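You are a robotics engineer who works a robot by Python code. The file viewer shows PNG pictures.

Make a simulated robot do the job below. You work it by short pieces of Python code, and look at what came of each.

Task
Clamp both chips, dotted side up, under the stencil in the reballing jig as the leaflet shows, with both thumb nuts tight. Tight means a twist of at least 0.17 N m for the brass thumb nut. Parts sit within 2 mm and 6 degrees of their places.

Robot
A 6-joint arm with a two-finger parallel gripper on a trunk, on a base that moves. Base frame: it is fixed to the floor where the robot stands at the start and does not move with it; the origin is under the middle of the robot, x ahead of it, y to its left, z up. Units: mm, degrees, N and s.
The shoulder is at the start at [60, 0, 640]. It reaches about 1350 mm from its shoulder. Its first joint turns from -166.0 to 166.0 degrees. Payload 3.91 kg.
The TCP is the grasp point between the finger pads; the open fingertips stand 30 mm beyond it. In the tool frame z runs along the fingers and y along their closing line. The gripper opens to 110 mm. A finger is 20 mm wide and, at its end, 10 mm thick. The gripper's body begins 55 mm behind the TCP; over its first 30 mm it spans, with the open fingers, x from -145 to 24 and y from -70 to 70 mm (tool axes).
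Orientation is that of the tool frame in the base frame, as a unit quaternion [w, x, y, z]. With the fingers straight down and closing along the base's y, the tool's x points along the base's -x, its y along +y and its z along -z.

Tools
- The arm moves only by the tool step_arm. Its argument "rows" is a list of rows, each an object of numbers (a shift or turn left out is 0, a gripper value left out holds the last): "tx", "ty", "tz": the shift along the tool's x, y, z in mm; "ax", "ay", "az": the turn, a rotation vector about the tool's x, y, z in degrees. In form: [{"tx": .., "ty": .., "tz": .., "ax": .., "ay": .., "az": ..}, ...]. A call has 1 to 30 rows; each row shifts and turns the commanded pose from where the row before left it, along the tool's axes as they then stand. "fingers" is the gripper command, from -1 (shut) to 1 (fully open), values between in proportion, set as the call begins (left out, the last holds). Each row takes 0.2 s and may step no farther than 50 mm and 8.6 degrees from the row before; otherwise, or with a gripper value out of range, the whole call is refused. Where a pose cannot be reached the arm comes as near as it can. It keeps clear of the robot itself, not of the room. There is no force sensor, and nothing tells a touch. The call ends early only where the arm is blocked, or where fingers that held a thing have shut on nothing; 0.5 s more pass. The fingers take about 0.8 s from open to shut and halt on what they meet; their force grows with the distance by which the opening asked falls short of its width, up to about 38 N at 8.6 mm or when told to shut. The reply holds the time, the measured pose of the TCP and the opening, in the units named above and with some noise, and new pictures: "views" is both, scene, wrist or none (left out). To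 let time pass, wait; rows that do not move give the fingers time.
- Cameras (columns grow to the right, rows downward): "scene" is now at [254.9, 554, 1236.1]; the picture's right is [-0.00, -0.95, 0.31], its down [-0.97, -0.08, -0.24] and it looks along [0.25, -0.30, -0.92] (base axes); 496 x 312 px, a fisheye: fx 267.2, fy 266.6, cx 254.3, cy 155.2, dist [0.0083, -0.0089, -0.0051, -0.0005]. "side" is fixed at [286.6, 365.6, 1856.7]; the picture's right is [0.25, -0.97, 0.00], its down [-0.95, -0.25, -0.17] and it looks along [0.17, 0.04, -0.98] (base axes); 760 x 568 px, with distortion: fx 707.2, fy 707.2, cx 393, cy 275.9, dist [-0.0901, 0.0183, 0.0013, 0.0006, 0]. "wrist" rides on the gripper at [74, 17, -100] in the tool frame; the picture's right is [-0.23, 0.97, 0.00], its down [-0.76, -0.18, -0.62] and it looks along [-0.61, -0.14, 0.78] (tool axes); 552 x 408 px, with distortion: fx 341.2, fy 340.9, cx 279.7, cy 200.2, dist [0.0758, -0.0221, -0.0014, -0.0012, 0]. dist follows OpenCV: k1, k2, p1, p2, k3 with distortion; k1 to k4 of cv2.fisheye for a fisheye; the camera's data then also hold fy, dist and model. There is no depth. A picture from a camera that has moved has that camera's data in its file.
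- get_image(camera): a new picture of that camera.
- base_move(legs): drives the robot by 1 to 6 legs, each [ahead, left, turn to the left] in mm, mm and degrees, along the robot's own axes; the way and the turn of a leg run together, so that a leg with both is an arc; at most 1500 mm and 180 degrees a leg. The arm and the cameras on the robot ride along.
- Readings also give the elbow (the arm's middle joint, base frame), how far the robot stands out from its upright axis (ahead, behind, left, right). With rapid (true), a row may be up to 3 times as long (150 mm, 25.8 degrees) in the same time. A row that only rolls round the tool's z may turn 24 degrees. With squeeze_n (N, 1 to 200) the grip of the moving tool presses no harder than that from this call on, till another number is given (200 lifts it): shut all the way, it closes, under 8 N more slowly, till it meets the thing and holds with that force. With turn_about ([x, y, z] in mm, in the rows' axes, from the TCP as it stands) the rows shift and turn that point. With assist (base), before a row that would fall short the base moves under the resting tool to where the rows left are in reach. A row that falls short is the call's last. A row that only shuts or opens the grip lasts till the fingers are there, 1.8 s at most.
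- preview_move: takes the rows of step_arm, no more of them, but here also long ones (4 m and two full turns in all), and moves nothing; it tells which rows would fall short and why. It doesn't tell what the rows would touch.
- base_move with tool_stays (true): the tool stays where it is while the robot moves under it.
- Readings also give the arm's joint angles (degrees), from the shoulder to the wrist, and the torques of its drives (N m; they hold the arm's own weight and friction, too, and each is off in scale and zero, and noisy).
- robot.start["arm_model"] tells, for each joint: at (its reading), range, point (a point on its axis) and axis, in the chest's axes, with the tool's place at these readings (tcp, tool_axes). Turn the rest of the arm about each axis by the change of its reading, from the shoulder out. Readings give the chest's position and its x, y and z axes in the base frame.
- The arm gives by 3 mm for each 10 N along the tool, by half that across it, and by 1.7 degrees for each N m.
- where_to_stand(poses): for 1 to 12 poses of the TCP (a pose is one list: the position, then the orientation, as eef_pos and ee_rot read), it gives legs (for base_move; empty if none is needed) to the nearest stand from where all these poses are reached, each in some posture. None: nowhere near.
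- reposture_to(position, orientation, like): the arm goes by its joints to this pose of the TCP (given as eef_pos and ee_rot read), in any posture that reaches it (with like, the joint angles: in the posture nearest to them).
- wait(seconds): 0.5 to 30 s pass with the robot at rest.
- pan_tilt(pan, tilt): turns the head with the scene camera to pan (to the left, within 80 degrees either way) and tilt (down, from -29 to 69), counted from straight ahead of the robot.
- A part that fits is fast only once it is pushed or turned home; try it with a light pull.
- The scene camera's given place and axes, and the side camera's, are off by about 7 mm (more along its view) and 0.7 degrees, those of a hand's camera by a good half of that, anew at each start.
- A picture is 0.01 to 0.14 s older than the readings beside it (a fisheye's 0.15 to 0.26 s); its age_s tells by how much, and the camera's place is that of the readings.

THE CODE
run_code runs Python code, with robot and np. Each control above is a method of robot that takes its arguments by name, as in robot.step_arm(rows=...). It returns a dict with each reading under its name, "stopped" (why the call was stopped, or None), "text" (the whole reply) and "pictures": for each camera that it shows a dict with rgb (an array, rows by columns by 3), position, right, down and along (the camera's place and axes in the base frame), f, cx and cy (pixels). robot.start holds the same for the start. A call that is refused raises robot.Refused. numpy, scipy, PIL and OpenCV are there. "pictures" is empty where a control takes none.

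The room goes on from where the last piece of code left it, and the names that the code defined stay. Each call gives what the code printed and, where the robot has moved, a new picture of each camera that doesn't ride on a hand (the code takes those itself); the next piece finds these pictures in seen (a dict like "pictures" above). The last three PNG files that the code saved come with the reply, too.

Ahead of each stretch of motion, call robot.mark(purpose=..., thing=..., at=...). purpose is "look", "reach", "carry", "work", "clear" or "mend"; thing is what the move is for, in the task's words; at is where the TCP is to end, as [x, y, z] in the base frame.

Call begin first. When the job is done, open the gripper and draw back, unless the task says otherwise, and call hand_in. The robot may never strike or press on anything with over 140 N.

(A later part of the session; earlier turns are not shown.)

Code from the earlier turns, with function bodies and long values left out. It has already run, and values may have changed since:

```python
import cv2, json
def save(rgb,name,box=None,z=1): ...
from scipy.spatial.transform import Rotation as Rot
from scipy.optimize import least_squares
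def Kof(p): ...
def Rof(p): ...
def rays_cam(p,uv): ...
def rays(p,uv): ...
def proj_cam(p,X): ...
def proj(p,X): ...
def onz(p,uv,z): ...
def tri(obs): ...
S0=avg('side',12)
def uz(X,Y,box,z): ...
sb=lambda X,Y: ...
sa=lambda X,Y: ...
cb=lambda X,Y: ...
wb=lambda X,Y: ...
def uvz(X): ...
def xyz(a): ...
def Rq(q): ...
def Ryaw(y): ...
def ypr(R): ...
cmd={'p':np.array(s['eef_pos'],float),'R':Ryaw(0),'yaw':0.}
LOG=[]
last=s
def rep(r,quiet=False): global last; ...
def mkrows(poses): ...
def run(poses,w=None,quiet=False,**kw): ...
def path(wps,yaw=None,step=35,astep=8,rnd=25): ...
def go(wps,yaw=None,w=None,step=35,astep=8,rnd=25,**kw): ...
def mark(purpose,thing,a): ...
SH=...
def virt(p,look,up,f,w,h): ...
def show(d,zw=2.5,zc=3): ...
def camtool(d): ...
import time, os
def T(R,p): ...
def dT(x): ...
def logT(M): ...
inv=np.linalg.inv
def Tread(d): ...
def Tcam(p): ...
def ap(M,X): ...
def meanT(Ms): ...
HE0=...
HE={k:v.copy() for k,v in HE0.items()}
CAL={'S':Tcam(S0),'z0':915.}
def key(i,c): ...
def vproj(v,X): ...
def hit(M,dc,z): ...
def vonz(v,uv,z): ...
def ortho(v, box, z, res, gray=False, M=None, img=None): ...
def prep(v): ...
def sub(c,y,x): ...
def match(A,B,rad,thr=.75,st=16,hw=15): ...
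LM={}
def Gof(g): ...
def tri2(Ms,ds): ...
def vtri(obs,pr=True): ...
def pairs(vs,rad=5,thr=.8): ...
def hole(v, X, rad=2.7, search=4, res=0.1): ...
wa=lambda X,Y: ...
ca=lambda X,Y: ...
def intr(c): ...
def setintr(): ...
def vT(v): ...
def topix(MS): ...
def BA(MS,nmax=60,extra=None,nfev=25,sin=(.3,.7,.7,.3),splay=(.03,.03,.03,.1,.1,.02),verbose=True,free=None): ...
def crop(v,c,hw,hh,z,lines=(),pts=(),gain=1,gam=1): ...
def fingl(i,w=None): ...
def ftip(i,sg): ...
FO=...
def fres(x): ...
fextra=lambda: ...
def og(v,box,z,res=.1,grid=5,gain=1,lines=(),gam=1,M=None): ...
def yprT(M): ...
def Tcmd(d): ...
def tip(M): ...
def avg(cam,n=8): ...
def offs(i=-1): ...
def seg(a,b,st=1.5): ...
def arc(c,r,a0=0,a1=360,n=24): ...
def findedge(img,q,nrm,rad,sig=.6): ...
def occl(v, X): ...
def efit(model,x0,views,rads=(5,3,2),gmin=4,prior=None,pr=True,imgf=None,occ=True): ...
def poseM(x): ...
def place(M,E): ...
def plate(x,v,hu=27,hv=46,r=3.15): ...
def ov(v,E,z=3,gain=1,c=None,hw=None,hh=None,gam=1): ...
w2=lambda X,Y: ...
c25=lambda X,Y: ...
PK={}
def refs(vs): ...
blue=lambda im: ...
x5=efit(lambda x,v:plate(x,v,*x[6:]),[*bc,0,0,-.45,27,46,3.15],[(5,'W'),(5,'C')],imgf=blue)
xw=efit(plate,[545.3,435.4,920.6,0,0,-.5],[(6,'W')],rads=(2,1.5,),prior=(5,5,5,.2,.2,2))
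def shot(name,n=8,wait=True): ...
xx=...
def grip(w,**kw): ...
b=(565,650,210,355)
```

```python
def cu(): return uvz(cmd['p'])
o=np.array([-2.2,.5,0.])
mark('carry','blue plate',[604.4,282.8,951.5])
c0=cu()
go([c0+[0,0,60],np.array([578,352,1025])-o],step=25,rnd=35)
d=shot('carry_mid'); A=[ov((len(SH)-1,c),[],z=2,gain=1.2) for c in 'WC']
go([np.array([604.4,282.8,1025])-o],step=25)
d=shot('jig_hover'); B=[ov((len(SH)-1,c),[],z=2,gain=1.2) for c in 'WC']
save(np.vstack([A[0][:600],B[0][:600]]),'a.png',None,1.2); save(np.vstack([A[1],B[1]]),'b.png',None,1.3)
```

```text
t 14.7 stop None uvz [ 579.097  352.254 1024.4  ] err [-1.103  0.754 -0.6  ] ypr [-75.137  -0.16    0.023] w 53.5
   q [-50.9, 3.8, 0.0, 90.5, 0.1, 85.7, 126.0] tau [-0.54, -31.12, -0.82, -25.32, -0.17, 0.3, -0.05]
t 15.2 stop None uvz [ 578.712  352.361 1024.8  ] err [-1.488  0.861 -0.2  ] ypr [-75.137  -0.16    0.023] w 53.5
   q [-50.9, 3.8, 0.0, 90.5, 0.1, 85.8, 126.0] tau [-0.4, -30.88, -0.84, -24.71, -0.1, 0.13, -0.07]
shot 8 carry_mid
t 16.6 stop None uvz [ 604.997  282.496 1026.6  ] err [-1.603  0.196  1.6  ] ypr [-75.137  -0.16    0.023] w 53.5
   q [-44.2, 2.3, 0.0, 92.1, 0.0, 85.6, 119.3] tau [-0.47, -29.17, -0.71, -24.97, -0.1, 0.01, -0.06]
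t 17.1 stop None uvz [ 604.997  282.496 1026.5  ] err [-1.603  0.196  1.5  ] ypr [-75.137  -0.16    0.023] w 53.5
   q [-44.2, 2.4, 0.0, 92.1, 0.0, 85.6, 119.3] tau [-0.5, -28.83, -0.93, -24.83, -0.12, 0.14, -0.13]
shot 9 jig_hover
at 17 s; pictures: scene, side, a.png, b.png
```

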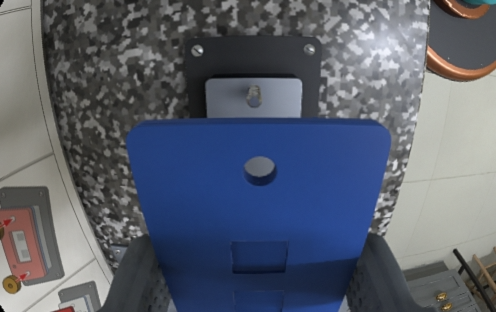

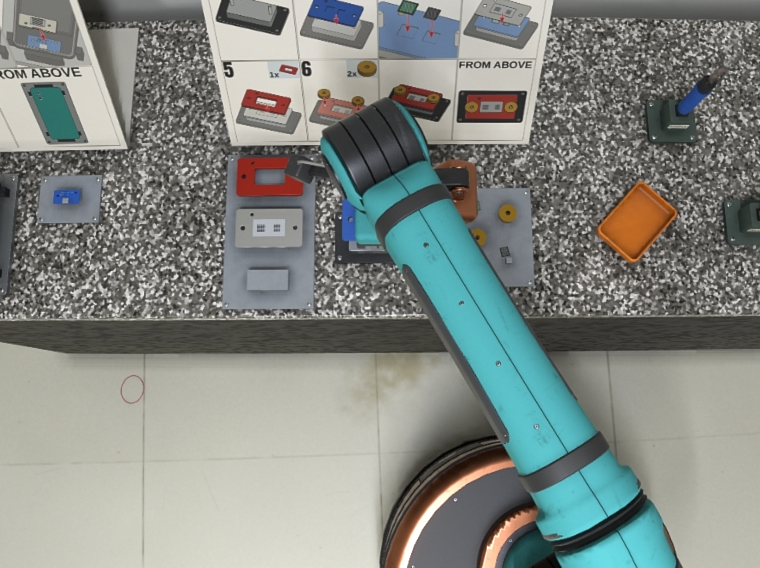

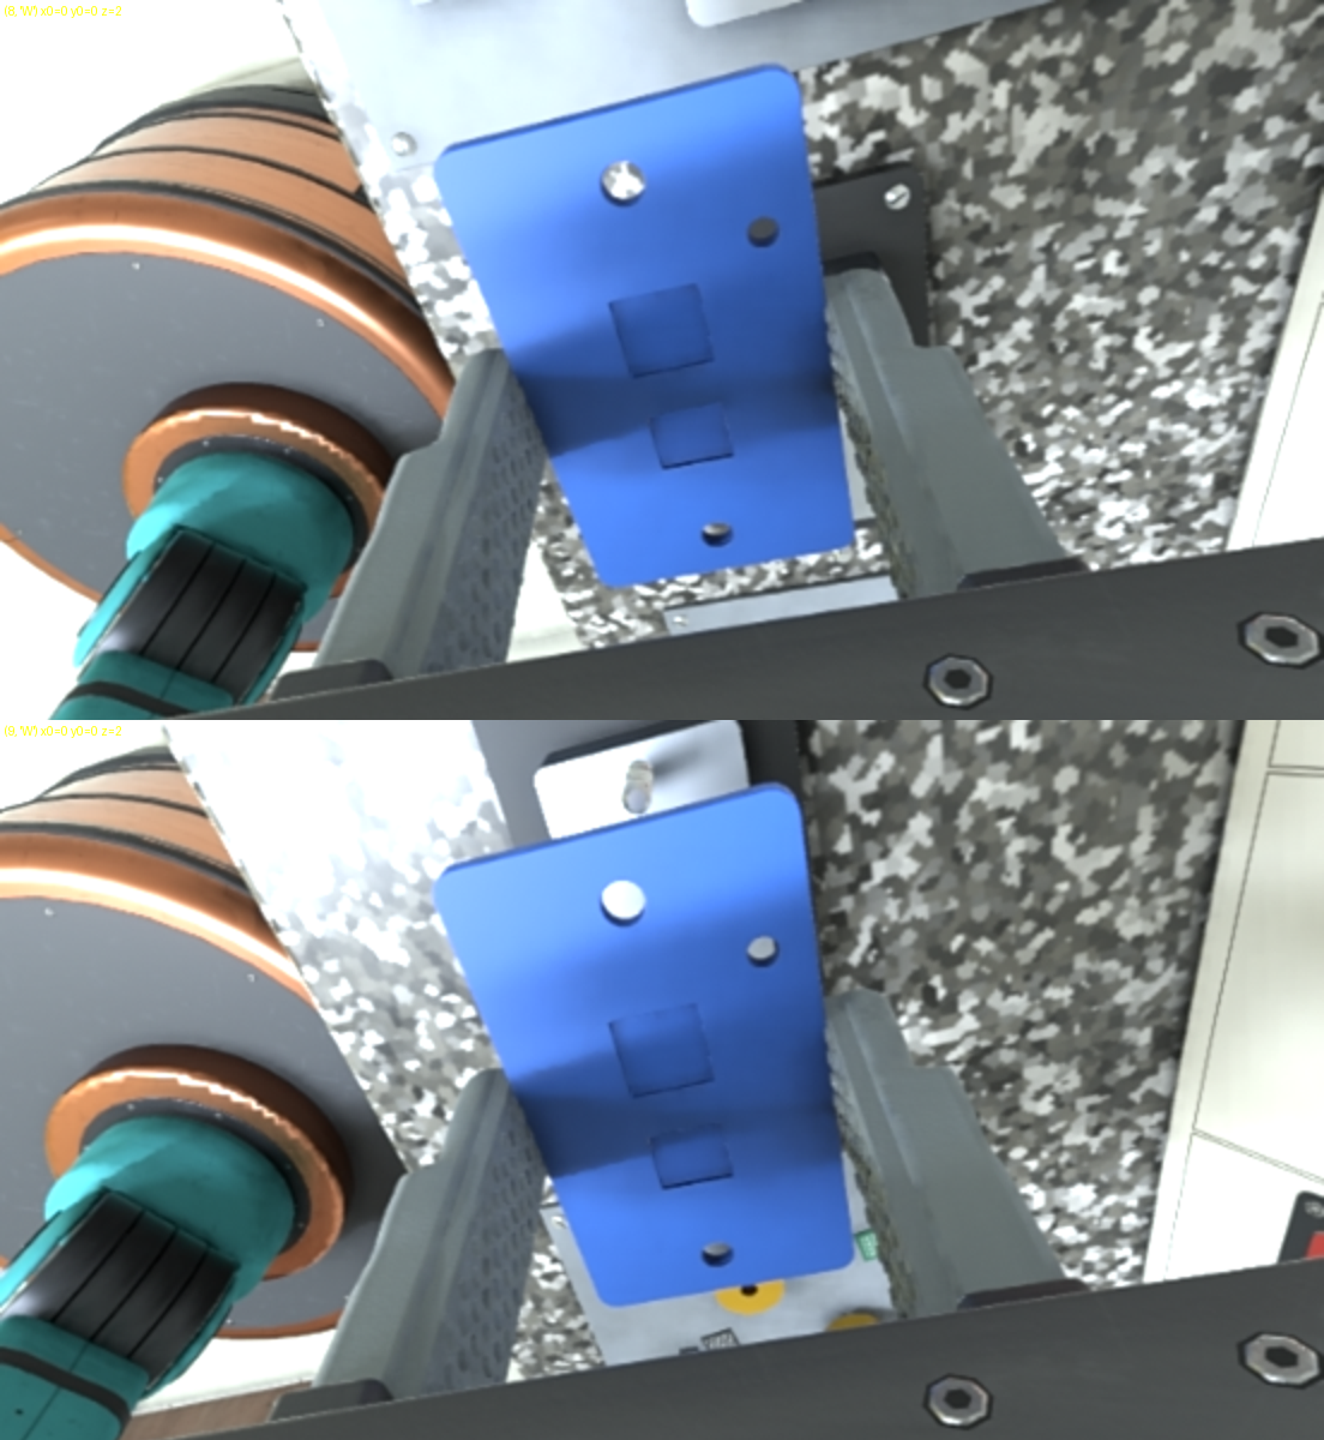

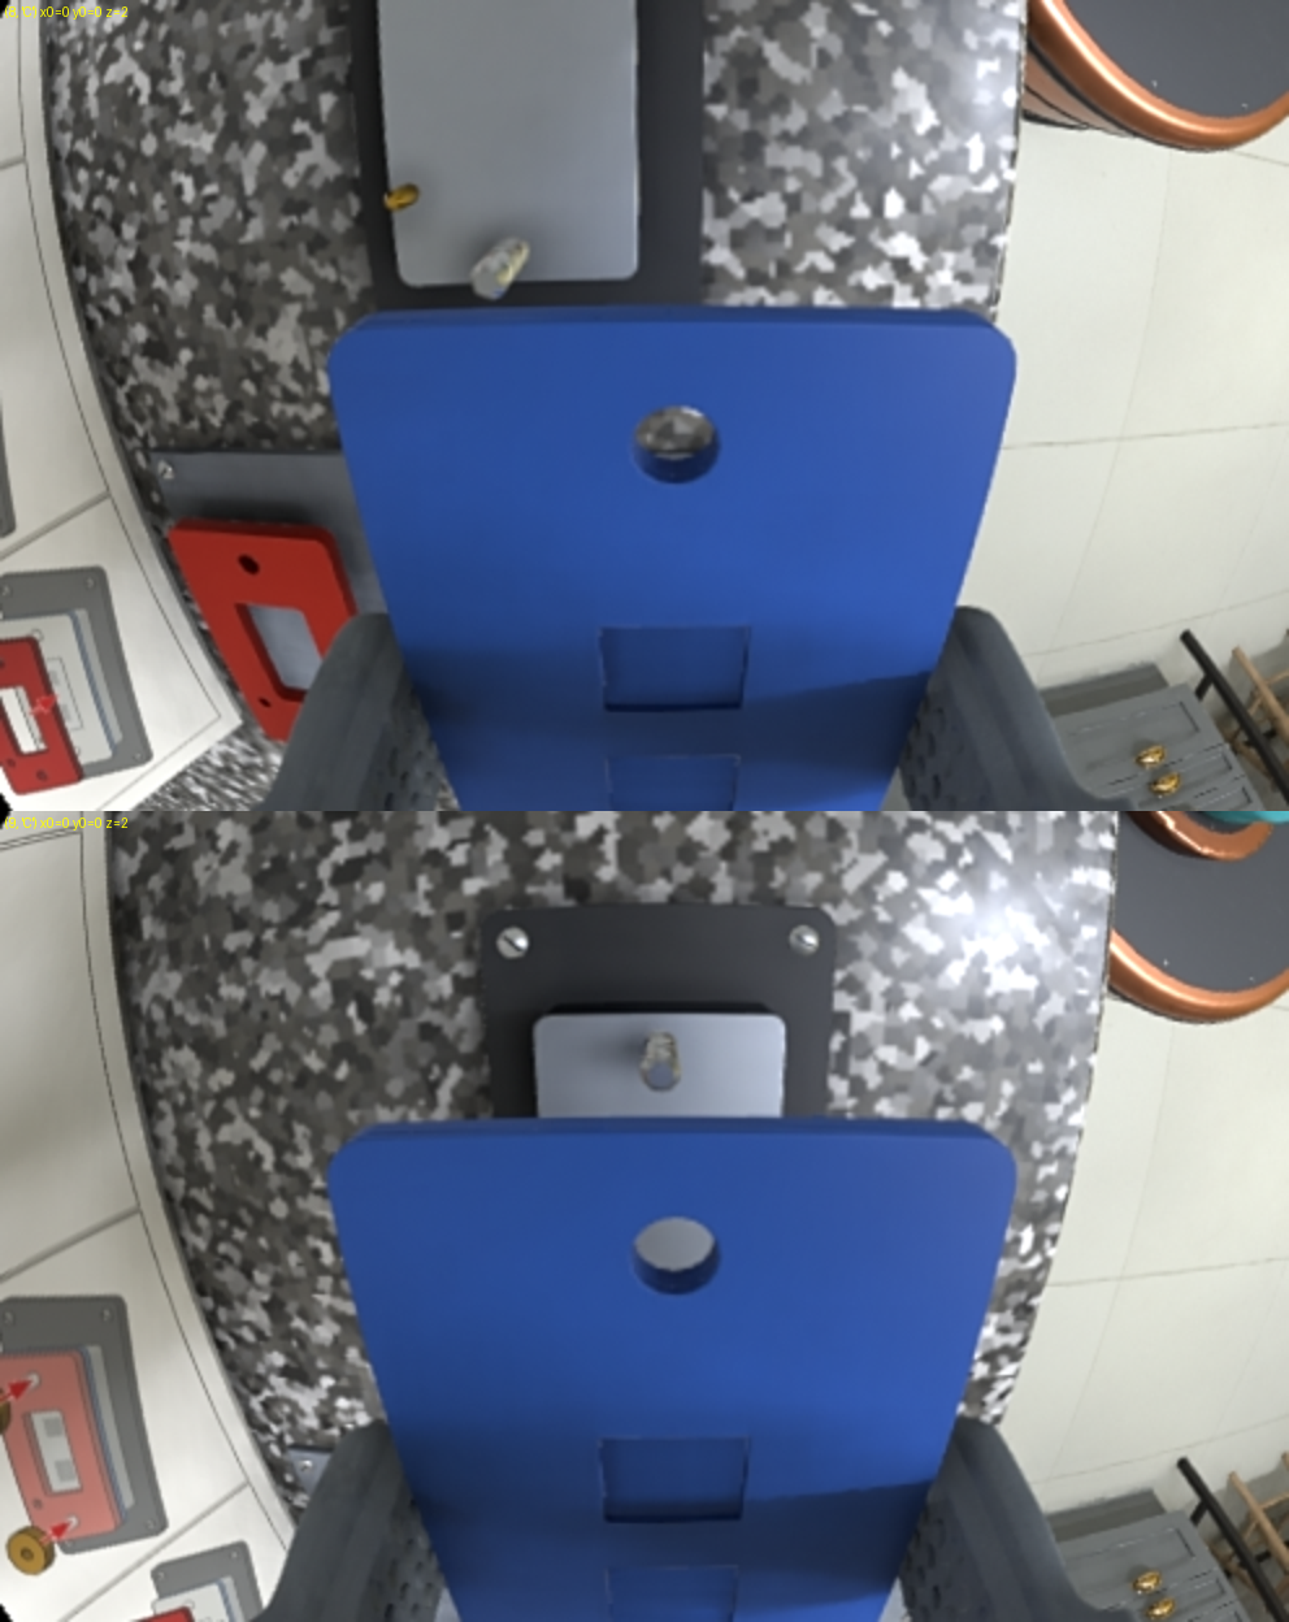

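```python
STALE={1,2,3,4,5,6}
def BA(MS,nmax=40,extra=None,e0=(),nfev=20,sin=(.3,.7,.7,.3),verbose=True,free=None):
    topix(MS)
    allids=sorted({v[0] for m in MS for v in (m['a'],m['b']) if v[1]!='S'}); ids=allids if free is None else free; ks=list(HE)
    rng=np.random.default_rng(0); M2=[]
    for m in MS:
        ix=rng.permutation(len(m['s']))[:nmax]; M2.append((m['a'],m['b'],m['pa'][ix],m['pb'][ix],m['s'][ix],np.linalg.norm(m['da'][ix[0]])+np.linalg.norm(m['db'][ix[0]])))
    Tr={i:Tread(SH[i]) for i in ids}; Ts=Tcam(S0); n=len(ids); nk=len(ks); ne=len(e0)
    x0=np.concatenate([[CAL['z0']],CAL['g']]+[CAL['in'][c] for c in 'WCS']+[logT(inv(Ts)@CAL['S'])]+[logT(inv(HE0[k])@HE[k]) for k in ks]+[logT(inv(Gof(CAL['g'])@Tr[i])@SH[i]['T']) for i in ids]+[SH[i].get('play',np.zeros(6)) for i in ids]+[np.array(e0,float)])
    nfix=0 if free is None else 15+6*(1+nk); N=len(x0)-ne
    LL=[o for o in LM.values() if len(o)>1 and (free is None or any(v[0] in free for v,_ in o))]
    def unpack(x):
        CAL['z0']=x[0];CAL['g']=x[1:3].copy();G=Gof(x[1:3]);y=x[15:N].reshape(-1,6);CAL['S']=Ts@dT(y[0])
        for j,c in enumerate('WCS'): CAL['in'][c]=x[3+4*j:7+4*j].copy()
        for j,k in enumerate(ks): HE[k]=HE0[k]@dT(y[1+j])
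        for j,i in enumerate(ids): SH[i]['T']=G@Tr[i]@dT(y[1+nk+j]); SH[i]['play']=y[1+nk+n+j].copy()
        return y
    sg=np.array([[7]*3+[.7]*3]+[([2.5]*3+[.25]*3 if k=='W' else [5]*3+[.5]*3) for k in ks]+[([1.2]*3+[.2]*3 if i==0 else [.6]*3+[.12]*3) for i in ids]+[([1.5]*3+[.3]*3 if i in STALE else [.01]*3+[.01]*3) for i in ids])
    rob=lambda r: r/(1+(r/2)**2)**.35
    cache={}
    def res(xf,rp=False):
        x=np.r_[x0[:nfix],xf]
        y=unpack(x); out=[(y/sg).ravel(),x[1:3]/.15,x[3:15]/np.tile(sin,3),(y[2]-y[3])/np.array([2]*3+[.3]*3)]
        kk=x[3:15].tobytes()
        if kk not in cache:
            if len(cache)>30: cache.clear()
            I={c:intr(c) for c in 'WCS'}
            cache[kk]=([(rays_cam(I[m[0][1]],m[2]),rays_cam(I[m[1][1]],m[3])) for m in M2],[([v for v,_ in o],[rays_cam(I[v[1]],uv)[0] for v,uv in o]) for o in LL])
        DD,L2=cache[kk]; C={}
        def g(v):
            if v not in C: C[v]=vT(v)
            return C[v]
        for (a,b,_,_,s_,l0),(da,db) in zip(M2,DD):
            Xa,Xb=hit(g(a),da,x[0]),hit(g(b),db,x[0])
            sc=(np.linalg.norm(Xa[0]-g(a)[:3,3])+np.linalg.norm(Xb[0]-g(b)[:3,3]))/l0
            e=(Xa-Xb)[:,:2]/sc; out.append(rob((e/s_[:,None]/.15).ravel()))
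            if rp: rp.append((a,b,len(e),round(float(np.median(np.abs(e/s_[:,None]))*1.48),3),np.median(e,0)))
        for vs,ds in L2:
            Ms=[g(v) for v in vs];X=tri2(Ms,ds)
            for M,dc in zip(Ms,ds):
                c=M[:3,:3].T@(X-M[:3,3]); out.append(rob((c[:2]/c[2]-dc[:2])*300/.12))
        if extra: out.append(extra(x[N:]))
        return np.concatenate(out)
    sol=least_squares(res,x0[nfix:],x_scale='jac',max_nfev=nfev,ftol=1e-4); rp=[0];res(sol.x,rp); x=np.r_[x0[:nfix],sol.x]; y=unpack(x); setintr()
    print('cost',round(sol.cost),len(sol.fun),'z0',round(CAL['z0'],2),'g',CAL['g'],'px',np.median([r[3] for r in rp[1:]]),'worst',sorted(rp[1:],key=lambda r:-r[3])[:2])
    if verbose:
        if free is None:
            print(CAL['in']); PK.clear()
            for nm,yy in zip(['S']+ks,y): print(nm,yy)
        for j,i in enumerate(ids): print(i,y[1+nk+j],y[1+nk+n+j] if free is None else '')
    return x[N:]
def fres(x):
    return np.concatenate([proj_cam(intr(v[1]),ap(inv(HE[v[1]]),[[x[0]+sx*x[3],x[1]+sy*(SH[v[0]]['r']['grip_width']/2+x[4]),30+x[2]]]))[0]-uv for v,sx,sy,uv in FO])
def xof(M): return np.r_[M[:3,3],Rot.from_matrix(M[:3,:3]).as_euler('xyz',degrees=True)]
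Hp=inv(SH[7]['T'])@poseM(xx); Hp[1,3]=0
EO=[]
for i in (8,9):
    for c in 'WC':
        v=(i,c); x=efit(plate,xof(SH[i]['T']@Hp),[v],rads=(6,3,1.5),imgf=blue,prior=(5,5,5,.5,.5,2)); print('   in tool',logT(inv(SH[i]['T'])@poseM(x))[:3])
        E=plate(x,v); q=vproj(v,E[:,:3]); t=vproj(v,E[:,:3]+.1*E[:,3:])-q; t/=np.linalg.norm(t,axis=1)[:,None]; nr=np.c_[-t[:,1],t[:,0]]
        e,g=findedge(blue(SH[i][c]['rgb']),q,nr,1.5); ok=(g>4)&~occl(v,E[:,:3])
        EO.append((c,ap(inv(poseM(x)),E[ok,:3]),e[ok],nr[ok]))
def extra1(e):
    H=Hp@dT(e[:6]); rr=np.concatenate([((proj_cam(intr(c),ap(inv(HE[c])@H,X))-q)*nr).sum(1)/.3 for c,X,q,nr in EO])
    return np.r_[rr/(1+(rr/2)**2)**.35,H[1,3]/.1,fres(np.r_[0,0,0,e[6:8]])/.5]
t0=time.time()
VIEWS=[(0,'S'),(0,'W'),(0,'C'),(1,'C'),(3,'W'),(3,'C'),(4,'W'),(4,'C'),(5,'W'),(5,'C'),(8,'W'),(8,'C'),(9,'W'),(9,'C')]
for k in LM: LM[k]=[o for o in LM[k] if o[0] in VIEWS]
EXC=[(490,730,372,500),(568,641,220,345),(530,672,72,198)]
MS=pairs(VIEWS,8); E1=BA(MS,25,extra1,np.r_[np.zeros(6),9.6,.8],verbose=False); print(time.time()-t0)
MS=pairs(VIEWS,3); E1=BA(MS,40,extra1,E1); print(E1,time.time()-t0)
for k in HE: print(k,HE[k][:3,3])
print(logT(Hp@dT(E1[:6])),fres(np.r_[0,0,0,E1[6:8]]).round(1))
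```

```text
fit [ 578.903  351.985 1003.02    -0.152    0.349   -0.676] n [125] mad px 0.076
   in tool [-0.392  0.221 21.787]
  fit [ 578.769  351.618 1003.611    0.003    0.035   -0.61 ] n [57] mad px 0.059
   in tool [-0.76   0.088 21.197]
  fit [ 605.244  282.276 1004.97    -0.038    0.155   -0.676] n [124] mad px 0.11
   in tool [-0.236  0.271 21.526]
  fit [ 605.064  281.729 1005.3     -0.033    0.068   -0.656] n [56] mad px 0.083
   in tool [-0.784  0.095 21.196]
cost 203 4409 z0 904.01 g [-0.083  0.055] px 0.031 worst [((0, 'W'), (9, 'W'), 19, 0.075, array([ 0.079, -0.048])), ((0, 'C'), (1, 'C'), 25, 0.058, array([ 0.011, -0.002]))]
12.085650444030762
cost 233 6275 z0 904.04 g [-0.083  0.054] px 0.0275 worst [((0, 'W'), (8, 'W'), 4, 0.081, array([-0.239,  0.035])), ((0, 'W'), (9, 'W'), 18, 0.069, array([ 0.046, -0.043]))]
{'W': array([-0.054, -0.223, -0.259,  0.008]), 'C': array([ 0.029,  0.403,  0.367, -0.079]), 'S': array([ 0.131, -0.103,  0.383, -0.152])}
S [4.565 2.578 3.169 0.67  0.176 0.025]
W [-2.295 -0.802 -0.544  0.023  0.244  0.11 ]
C [-1.586 -0.316  6.954  0.095  0.374  0.213]
C0 [-0.117 -1.855  6.552  0.027  0.061  0.303]
0 [ 0.466 -0.398  0.205 -0.101 -0.141 -0.111] [-0. -0. -0. -0.  0.  0.]
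1 [ 0.181  0.324  0.325  0.037 -0.017 -0.018] [ 1.134  2.027  2.029  0.051 -0.121  0.006]
3 [-0.63   0.229  0.369  0.068  0.006  0.013] [ 0.113 -0.333 -0.19  -0.118 -0.01  -0.015]
4 [-0.292  0.343  0.146 -0.043 -0.02   0.099] [-0.198  0.427 -1.349  0.008  0.021 -0.029]
5 [-0.24   0.511  0.321 -0.055 -0.034  0.098] [ 0.081 -0.483 -0.507 -0.031  0.059 -0.039]
8 [ 0.591 -0.773 -1.255  0.063  0.015 -0.096] [-0.001 -0.002  0.     0.004 -0.003 -0.002]
9 [ 0.469 -0.498  0.016  0.047  0.011 -0.095] [ 0.    -0.003 -0.001  0.009  0.003 -0.004]
[ 0.096 -0.003 -0.669  0.101  0.365  0.027  9.549  0.676] 19.677922248840332
W [  74.75    15.978 -101.313]
C [-61.923   1.384 -24.361]
C0 [-138.091  -28.762  -40.207]
[ -0.372   0.101  21.541 127.307 127.251  -0.03 ] [-0.   0.5 -0.7 -0.4 -0.4  0.5 -0.1 -0.4  0.   0.3 -0.6 -0.4 -0.2  0.4  0.2 -0.5 -1.4 -1.  -0.1 -0.1 -0.6 -0.8 -0.7 -0.4 -0.1  0.7  0.7  0.9  0.1 -0.2 -0.2
  1. ]
at 17 s; pictures: none, as the robot has not moved
```

```python
Hp=Hp@dT(E1[:6]); E1[:6]=0
def rect(hu,hv,m=4,st=1.2,z=0): return np.vstack([seg([s_*hu,-hv+m,z],[s_*hu,hv-m,z],st) for s_ in(-1,1)]+[seg([-hu+m,s_*hv,z],[hu-m,s_*hv,z],st) for s_ in(-1,1)])
def hid(v,X):
    q=np.clip(vproj(v,X).round().astype(int),0,np.array(SH[v[0]][v[1]]['rgb'].shape[1::-1])-1)
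    m=cv2.dilate((blue(SH[v[0]][v[1]]['rgb'])>45).astype(np.uint8),np.ones((9,9),np.uint8)); return m[q[:,1],q[:,0]]>0
xp0=np.array([604.4,282.8,926,-.5,23,42])
def ped0(x): 
    E=rect(23,42); E[:,0]*=x[4]/23;E[:,1]*=x[5]/42; return place(poseM(np.r_[x[:3],0,0,x[3]]),E)
vs=[(8,'C'),(9,'C'),(9,'W'),(1,'C')]
KM={v:~hid(v,ped0(xp0)[:,:3]) for v in vs}
xp=efit(lambda x,v:ped0(x)[KM[v]],xp0,vs,rads=(3,2,1.5))
JM=poseM(np.r_[xp[:3],0,0,xp[3]])
def cyl(c,r,z0,z1): return [(arc([c[0],c[1],z],r,0,359.9,25)[:,:3],'red') for z in(z0,z1)]
sL,sR=ap(JM,[0,36,0]),ap(JM,[0,-36,0]); print(sL,sR)
ims=[crop(v,vproj(v,c+[0,0,11])[0],20,20,16,cyl(c,2.5,xp[2],xp[2]+22),gain=g) for v,c,g in [((8,'C'),sL,1.4),((9,'W'),sL,1),((9,'C'),sR,1.4),((1,'C'),sR,1.4)]]
save(np.vstack([np.hstack(ims[:2]),np.hstack(ims[2:])]),'a.png')
```

```text
fit [604.863 283.173 925.855  -0.448  23.167  41.994] n [104, 56, 39, 181] mad px 0.114
[605.145 319.172 925.855] [604.581 247.175 925.855]
at 17 s; pictures: a.png
```

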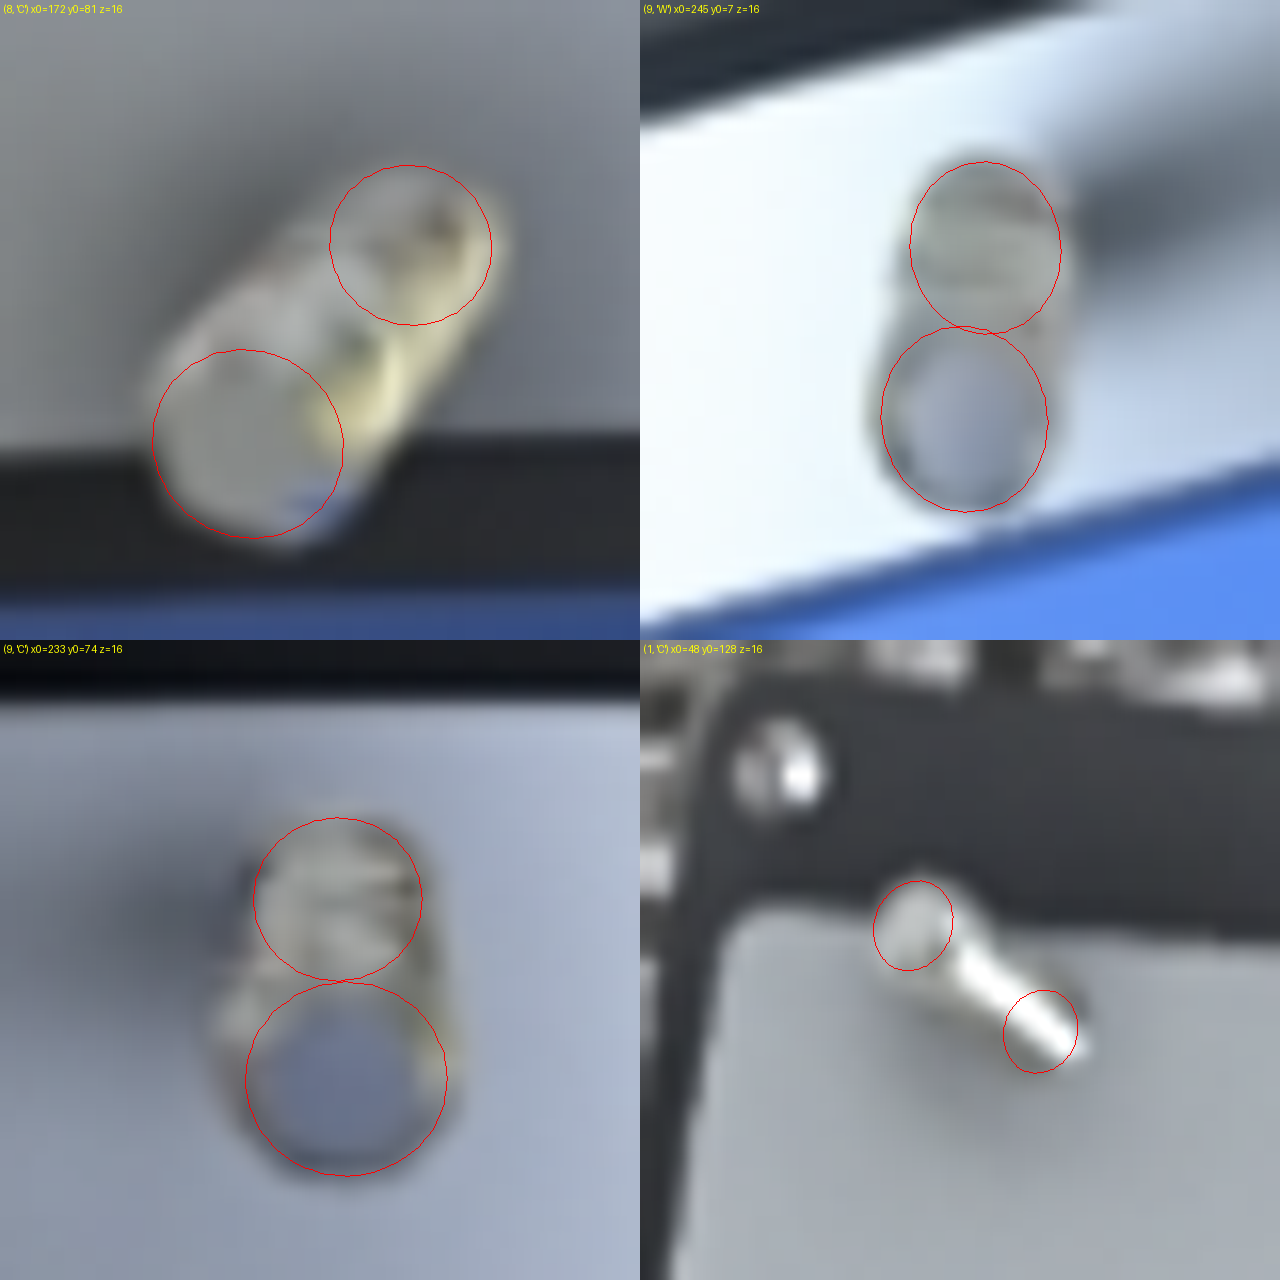

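```python
Mp=SH[9]['T']@Hp
th=efit(lambda x,v:place(Mp,np.vstack([arc([0,-36,-x[0]],3.15,40,140,12)])),[3.5],[(9,'C')],rads=(5,2),imgf=blue)
th=efit(lambda x,v:place(Mp,seg([-20,-46,-x[0]],[20,-46,-x[0]])),[3.5],[(9,'C')],rads=(3,2),imgf=blue)
REF=[(0,'S'),(1,'C'),(3,'C'),(4,'W'),(4,'C'),(5,'C'),(5,'W'),(8,'C'),(8,'W'),(9,'C'),(9,'W')]
def loc(i=None):
    i=len(SH)-1 if i is None else i
    for rad in (8,3):
        ms=[m for c in 'WC' for B in [prep((i,c))] for m in (match(A,B,rad,.8,st=10) for A in refs(REF)) if m]
        BA(ms,40,free=[i],verbose=False)
    SH[i]['ms']=ms
    print('n',{c:sum(len(m['s']) for m in ms if m['b'][1]==c) for c in 'WC'},'tip',tip(SH[i]['T']),'ypr',yprT(SH[i]['T']),'tip-cmd',offs(i),'vs reading',SH[i]['T'][:3,3]-Tread(SH[i])[:3,3])
def relJ(M): return xof(inv(JM)@M)
print('plate in jig frame',relJ(Mp))
def correct(M,want,yawfix=True):
    # command that brings the held part M to 'want' (u,v,z in the jig frame)
    e=relJ(M); return cu()+JM[:3,:3]@(np.array(want,float)-e[:3]), cmd['yaw']-(e[5] if yawfix else 0)
p1,y1=correct(Mp,[0,0,22+4+2.5])
go([p1],yaw=y1,step=18)
d=shot('blue_above'); loc()
x=efit(plate,xof(d['T']@Hp),[(len(SH)-1,c) for c in 'WC'],rads=(3,1.5),imgf=blue); print(relJ(poseM(x)),relJ(d['T']@Hp))
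show(d,2,2.5)
```

```text
fit [2.891] n [12] mad px 0.1
  fit [2.934] n [26] mad px 0.146
plate in jig frame [-0.312 -0.53  79.144 -0.037  0.246 -0.069]
t 18.3 stop None uvz [604.247 283.534 974.5  ] err [-2.668  0.707  0.144] ypr [-75.137  -0.16    0.023] w 53.5
   q [-44.2, 2.5, 0.0, 97.3, 0.1, 80.2, 119.3] tau [-0.57, -30.15, -1.08, -25.05, -0.13, 0.05, -0.04]
t 18.8 stop None uvz [604.221 283.438 974.6  ] err [-2.695  0.61   0.244] ypr [-75.137  -0.16    0.023] w 53.5
   q [-44.2, 2.5, 0.0, 97.3, 0.0, 80.2, 119.3] tau [-0.66, -29.06, -1.02, -25.47, -0.04, 0.26, -0.14]
shot 10 blue_above
cost 987 1404 z0 904.04 g [-0.083  0.054] px 0.2915 worst [((9, 'W'), (10, 'C'), 40, 0.444, array([-0.291, -0.31 ])), ((8, 'C'), (10, 'C'), 40, 0.423, array([-0.386, -0.368]))]
cost 987 1404 z0 904.04 g [-0.083  0.054] px 0.2915 worst [((9, 'W'), (10, 'C'), 40, 0.444, array([-0.291, -0.31 ])), ((8, 'C'), (10, 'C'), 40, 0.423, array([-0.386, -0.368]))]
n {'W': 1679, 'C': 2038} tip [604.104 283.398 944.654] ypr [-75.137  -0.214  -0.06 ] tip-cmd [-2.812  0.571  0.298] vs reading [-0.005 -0.008  0.054]
  fit [604.266 283.07  953.175   0.021   0.333  -0.607] n [125, 55] mad px 0.061
[-0.596 -0.109 27.32   0.021  0.333 -0.158] [-0.631 -0.144 27.258 -0.049  0.2   -0.164]
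at 19 s; pictures: scene, side, a.png, b.png
```

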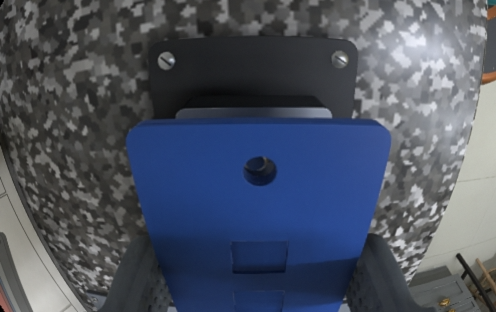

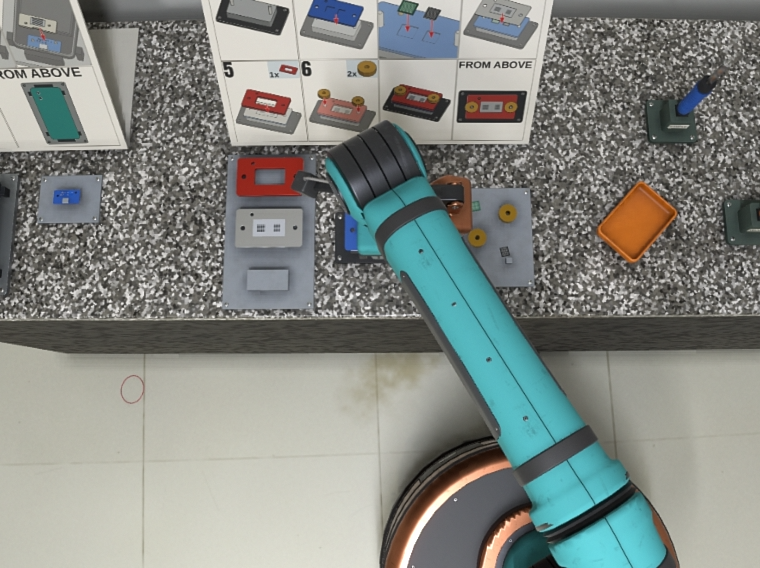

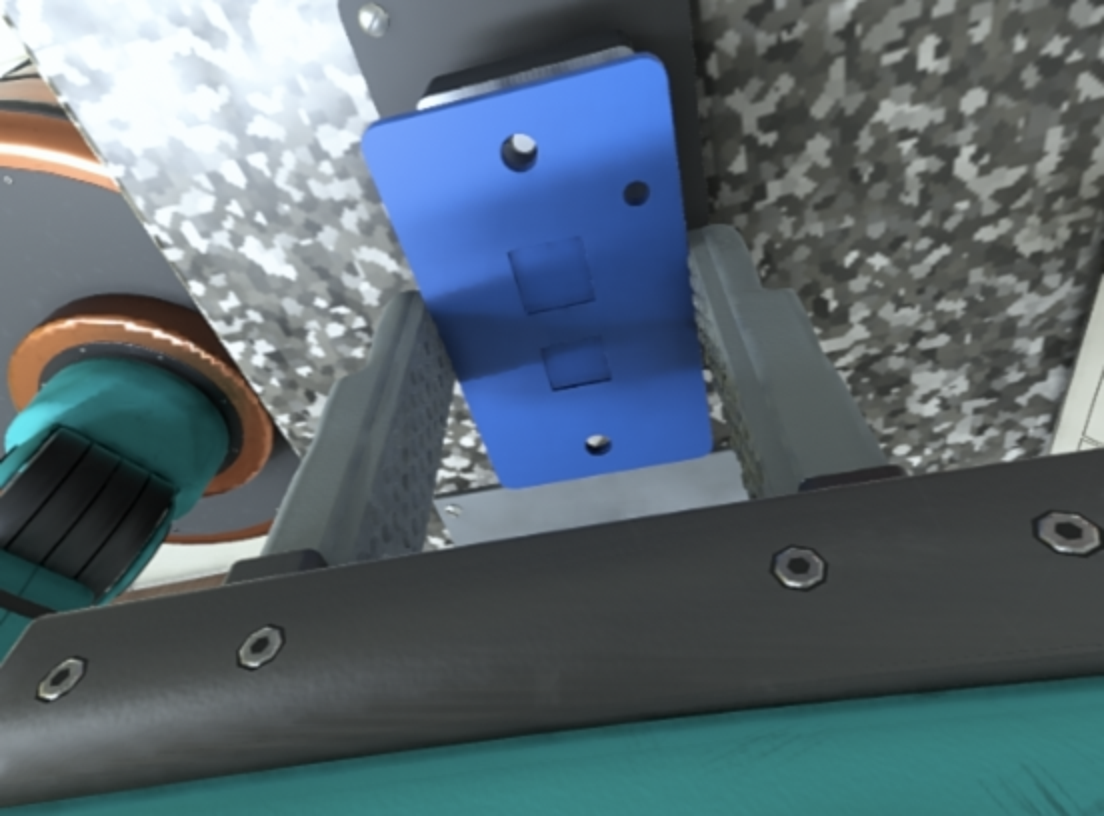

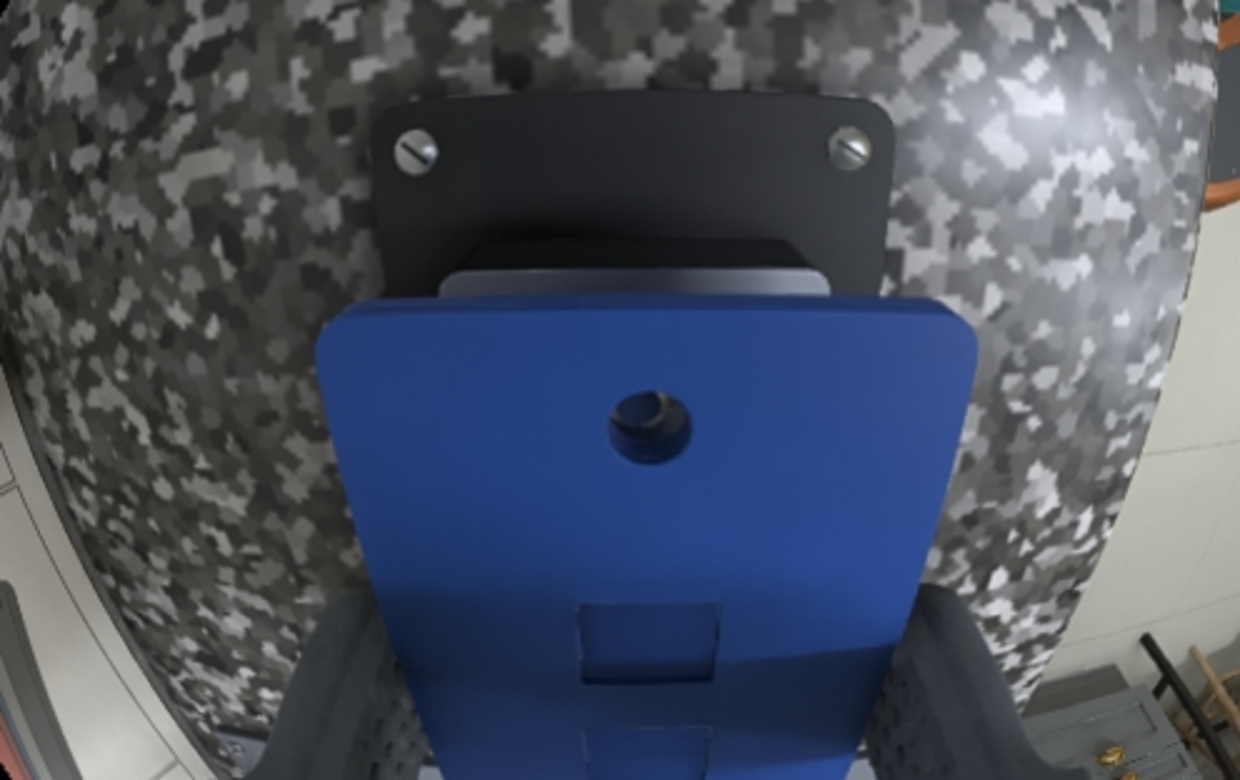

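```python
def loc(i=None):
    i=len(SH)-1 if i is None else i
    SH[i]['T']=SH[i]['T']@dT(np.array([.1,.1,.1,.02,.02,.02]))
    for rad in (8,3):
        ms=[m for c in 'WC' for B in [prep((i,c))] for m in (match(A,B,rad,.8,st=10) for A in refs(REF)) if m]
        import io,contextlib
        with contextlib.redirect_stdout(io.StringIO()) as f: BA(ms,40,free=[i],verbose=False)
    SH[i]['ms']=ms; t=f.getvalue()
    print(t[:t.index('z0')],t[t.index('px'):t.index('worst')],'n',{c:sum(len(m['s']) for m in ms if m['b'][1]==c) for c in 'WC'},'tip',tip(SH[i]['T']),'ypr',yprT(SH[i]['T']),'tip-cmd',offs(i),'vs reading',SH[i]['T'][:3,3]-Tread(SH[i])[:3,3])
loc(); print(relJ(SH[10]['T']@Hp)); print(offs(8),offs(9))
ims=[crop(v,vproj(v,c+[0,0,24])[0],24,24,14,cyl(c,2.0,xp[2]+22,xp[2]+22),gain=g) for v,c,g in [((10,'W'),sL,1.3),((10,'C'),sR,2.5)]]
save(np.hstack(ims),'a.png')
```

```text
cost 54 1394  px 0.029  n {'W': 1634, 'C': 2001} tip [603.957 283.083 944.569] ypr [-75.036  -0.249  -0.039] tip-cmd [-2.959  0.255  0.213] vs reading [-0.133 -0.335 -0.031]
[-0.769 -0.464 27.172 -0.028  0.235 -0.062]
[-2.353  1.504  1.036] [-2.188  0.712  1.54 ]
at 19 s; pictures: a.png
```

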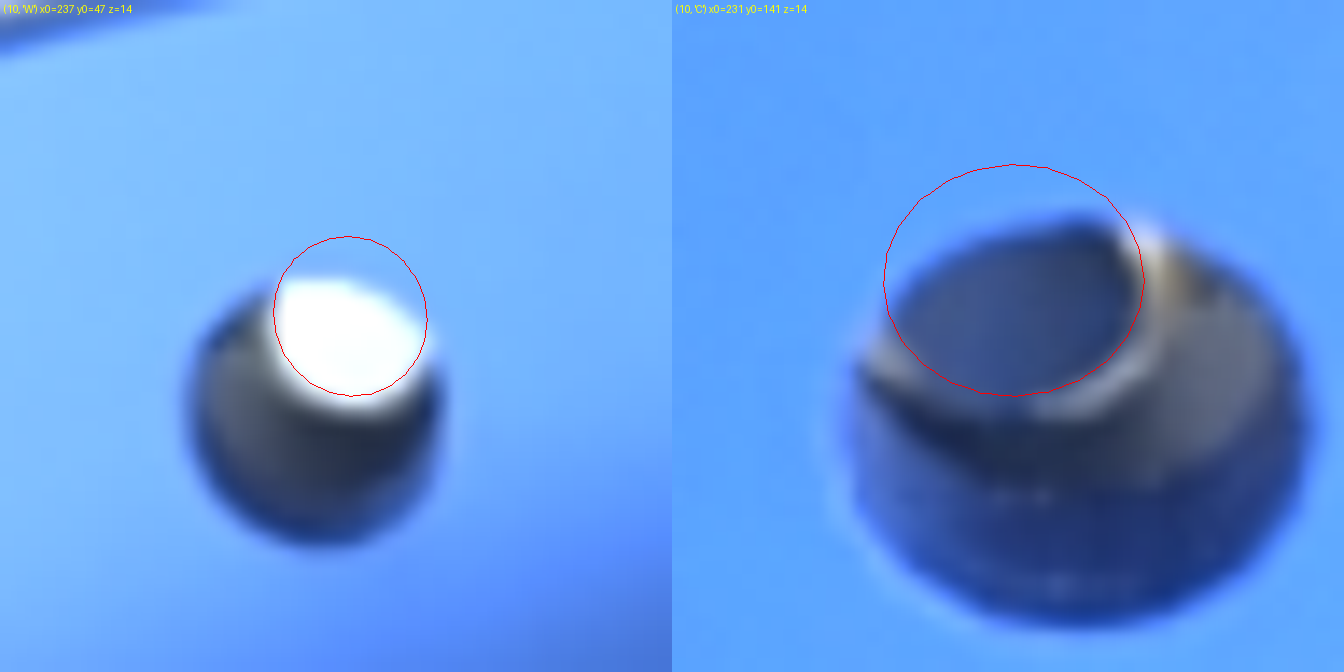

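```python
M=SH[10]['T']@Hp
p1,y1=correct(M,[0,0,25.8]); p2,_=correct(M,[0,0,19])
run([(xyz(p),Ryaw(y1)) for p in (p1,p1+(p2-p1)*.1,p1+(p2-p1)*.35,p1+(p2-p1)*.65,p2)]); cmd['yaw']=y1
d=shot('blue_on'); loc()
def pfit(H,imgf,i=None,rads=(3,1.5),**kw):
    i=len(SH)-1 if i is None else i
    x=efit(plate,xof(SH[i]['T']@H),[(i,c) for c in 'WC'],rads=rads,imgf=imgf,**kw); print('plate rel jig',relJ(poseM(x)),'slip',logT(inv(SH[i]['T']@H)@poseM(x))); return poseM(x)
M=pfit(Hp,blue)
show(d,2,2.5)
```

```text
t 20.1 stop None uvz [605.174 282.758 969.3  ] err [-2.514 -0.527  3.116] ypr [-75.046  -0.344  -0.115] w 53.5
   q [-44.3, 2.8, 0.0, 97.7, 0.0, 79.6, 119.4] tau [-2.39, -27.35, -0.82, -24.8, 0.22, -0.33, -0.05]
t 20.6 stop None uvz [605.2   282.855 969.2  ] err [-2.487 -0.431  3.016] ypr [-75.046  -0.344  -0.115] w 53.5
   q [-44.3, 2.8, 0.0, 97.7, 0.0, 79.7, 119.4] tau [-2.12, -28.0, -0.77, -24.98, 0.23, -0.31, 0.01]
shot 11 blue_on
cost 64 1414  px 0.031  n {'W': 1707, 'C': 1995} tip [605.246 284.035 937.948] ypr [-74.992  -0.302  -0.142] tip-cmd [-2.441  0.75   1.764] vs reading [ 0.204  1.255 -1.253]
  fit [605.377 283.506 946.491   0.027   0.244  -0.488] n [125, 55] mad px 0.104
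plate rel jig [ 0.511  0.337 20.636  0.027  0.244 -0.04 ] slip [-0.011 -0.177  0.083  0.158 -0.044 -0.021]
at 21 s; pictures: scene, side, a.png, b.png
```

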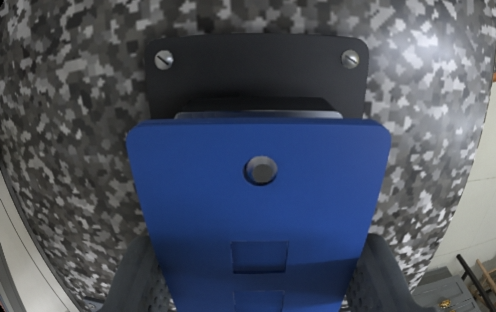

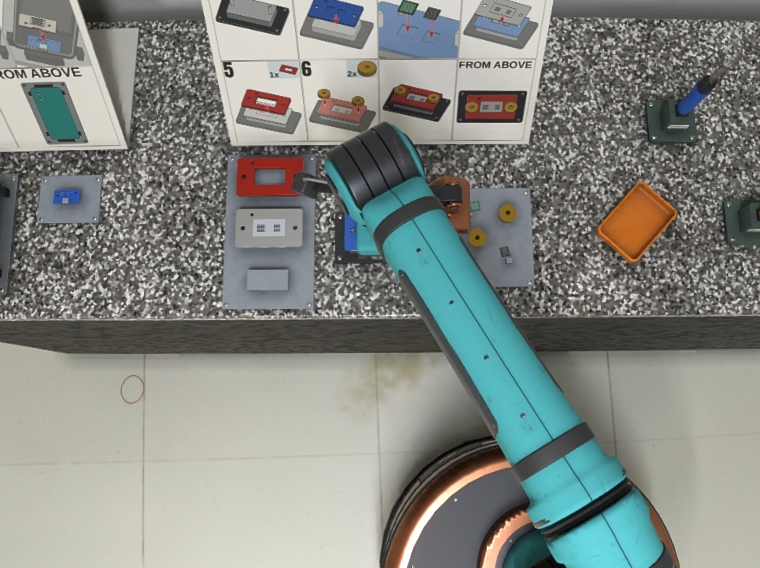

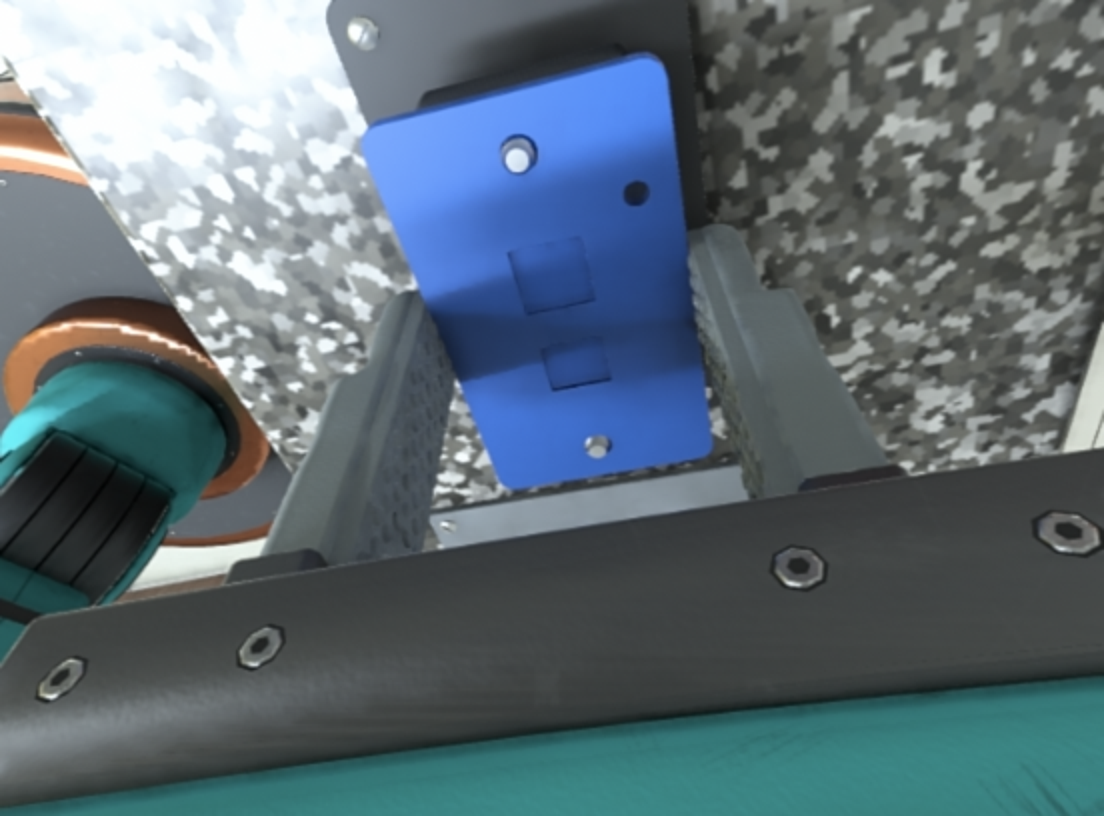

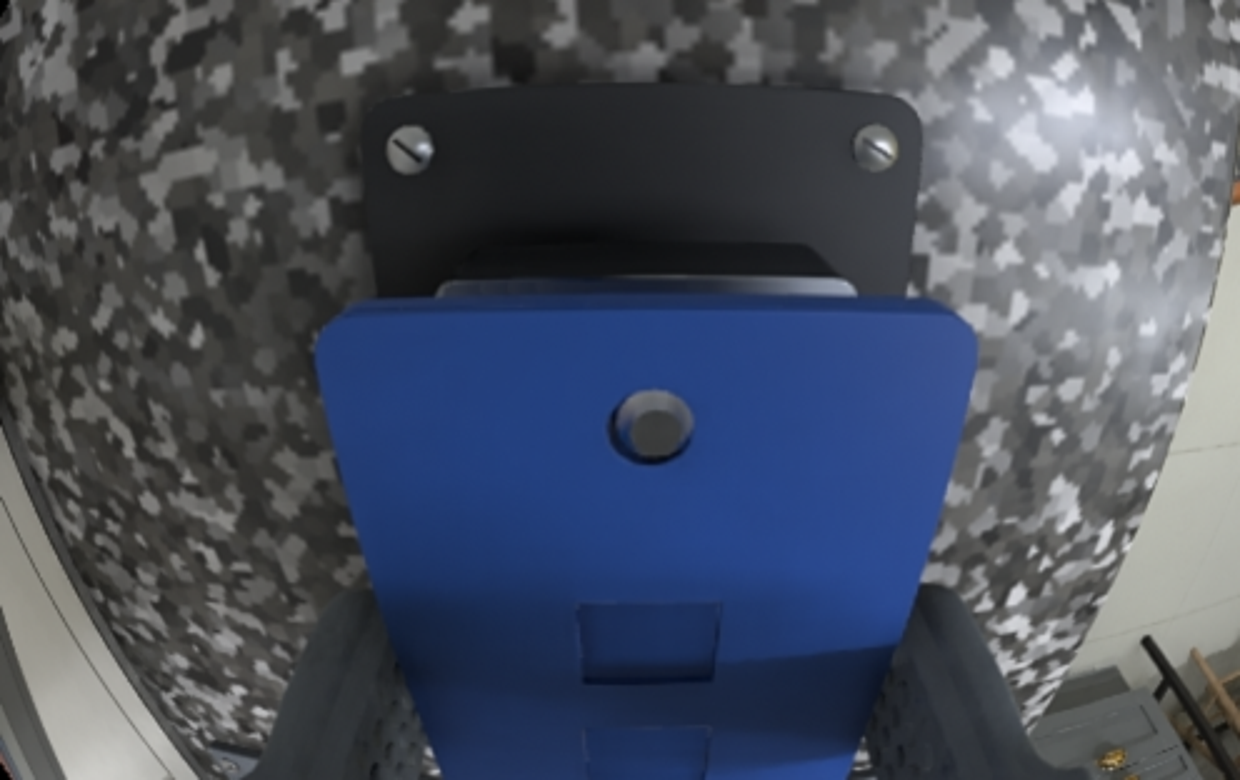

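```python
c0=cu()
go([c0+[-.45,-.4,-2],c0+[-.45,-.4,-16.9]],step=4,rnd=1)
d=shot('blue_down'); loc(); M=pfit(Hp,blue); show(d,2,2.5)
```

```text
t 21.9 stop None uvz [604.419 282.656 952.4  ] err [-2.819 -0.229  3.116] ypr [-75.046  -0.321   0.045] w 53.5
   q [-44.2, 3.0, 0.0, 99.2, 0.1, 77.9, 119.1] tau [0.88, -26.3, -0.73, -23.43, -0.51, -0.72, 0.01]
t 22.4 stop None uvz [604.419 282.656 952.4  ] err [-2.819 -0.229  3.116] ypr [-75.046  -0.321   0.045] w 53.5
   q [-44.2, 3.0, 0.0, 99.2, 0.1, 77.9, 119.1] tau [1.33, -24.99, -0.46, -23.64, -0.52, -0.72, -0.05]
shot 12 blue_down
cost 61 1396  px 0.0275  n {'W': 1522, 'C': 1782} tip [605.266 283.796 921.56 ] ypr [-74.895  -0.283   0.022] tip-cmd [-1.972  0.911  2.277] vs reading [ 0.995  1.128 -0.84 ]
  fit [605.389 283.368 930.156   0.218   0.367  -0.36 ] n [122, 53] mad px 0.118
plate rel jig [0.524 0.199 4.301 0.218 0.367 0.088] slip [-0.017 -0.052  0.138  0.184  0.097  0.009]
at 22 s; pictures: scene, side, a.png, b.png
```

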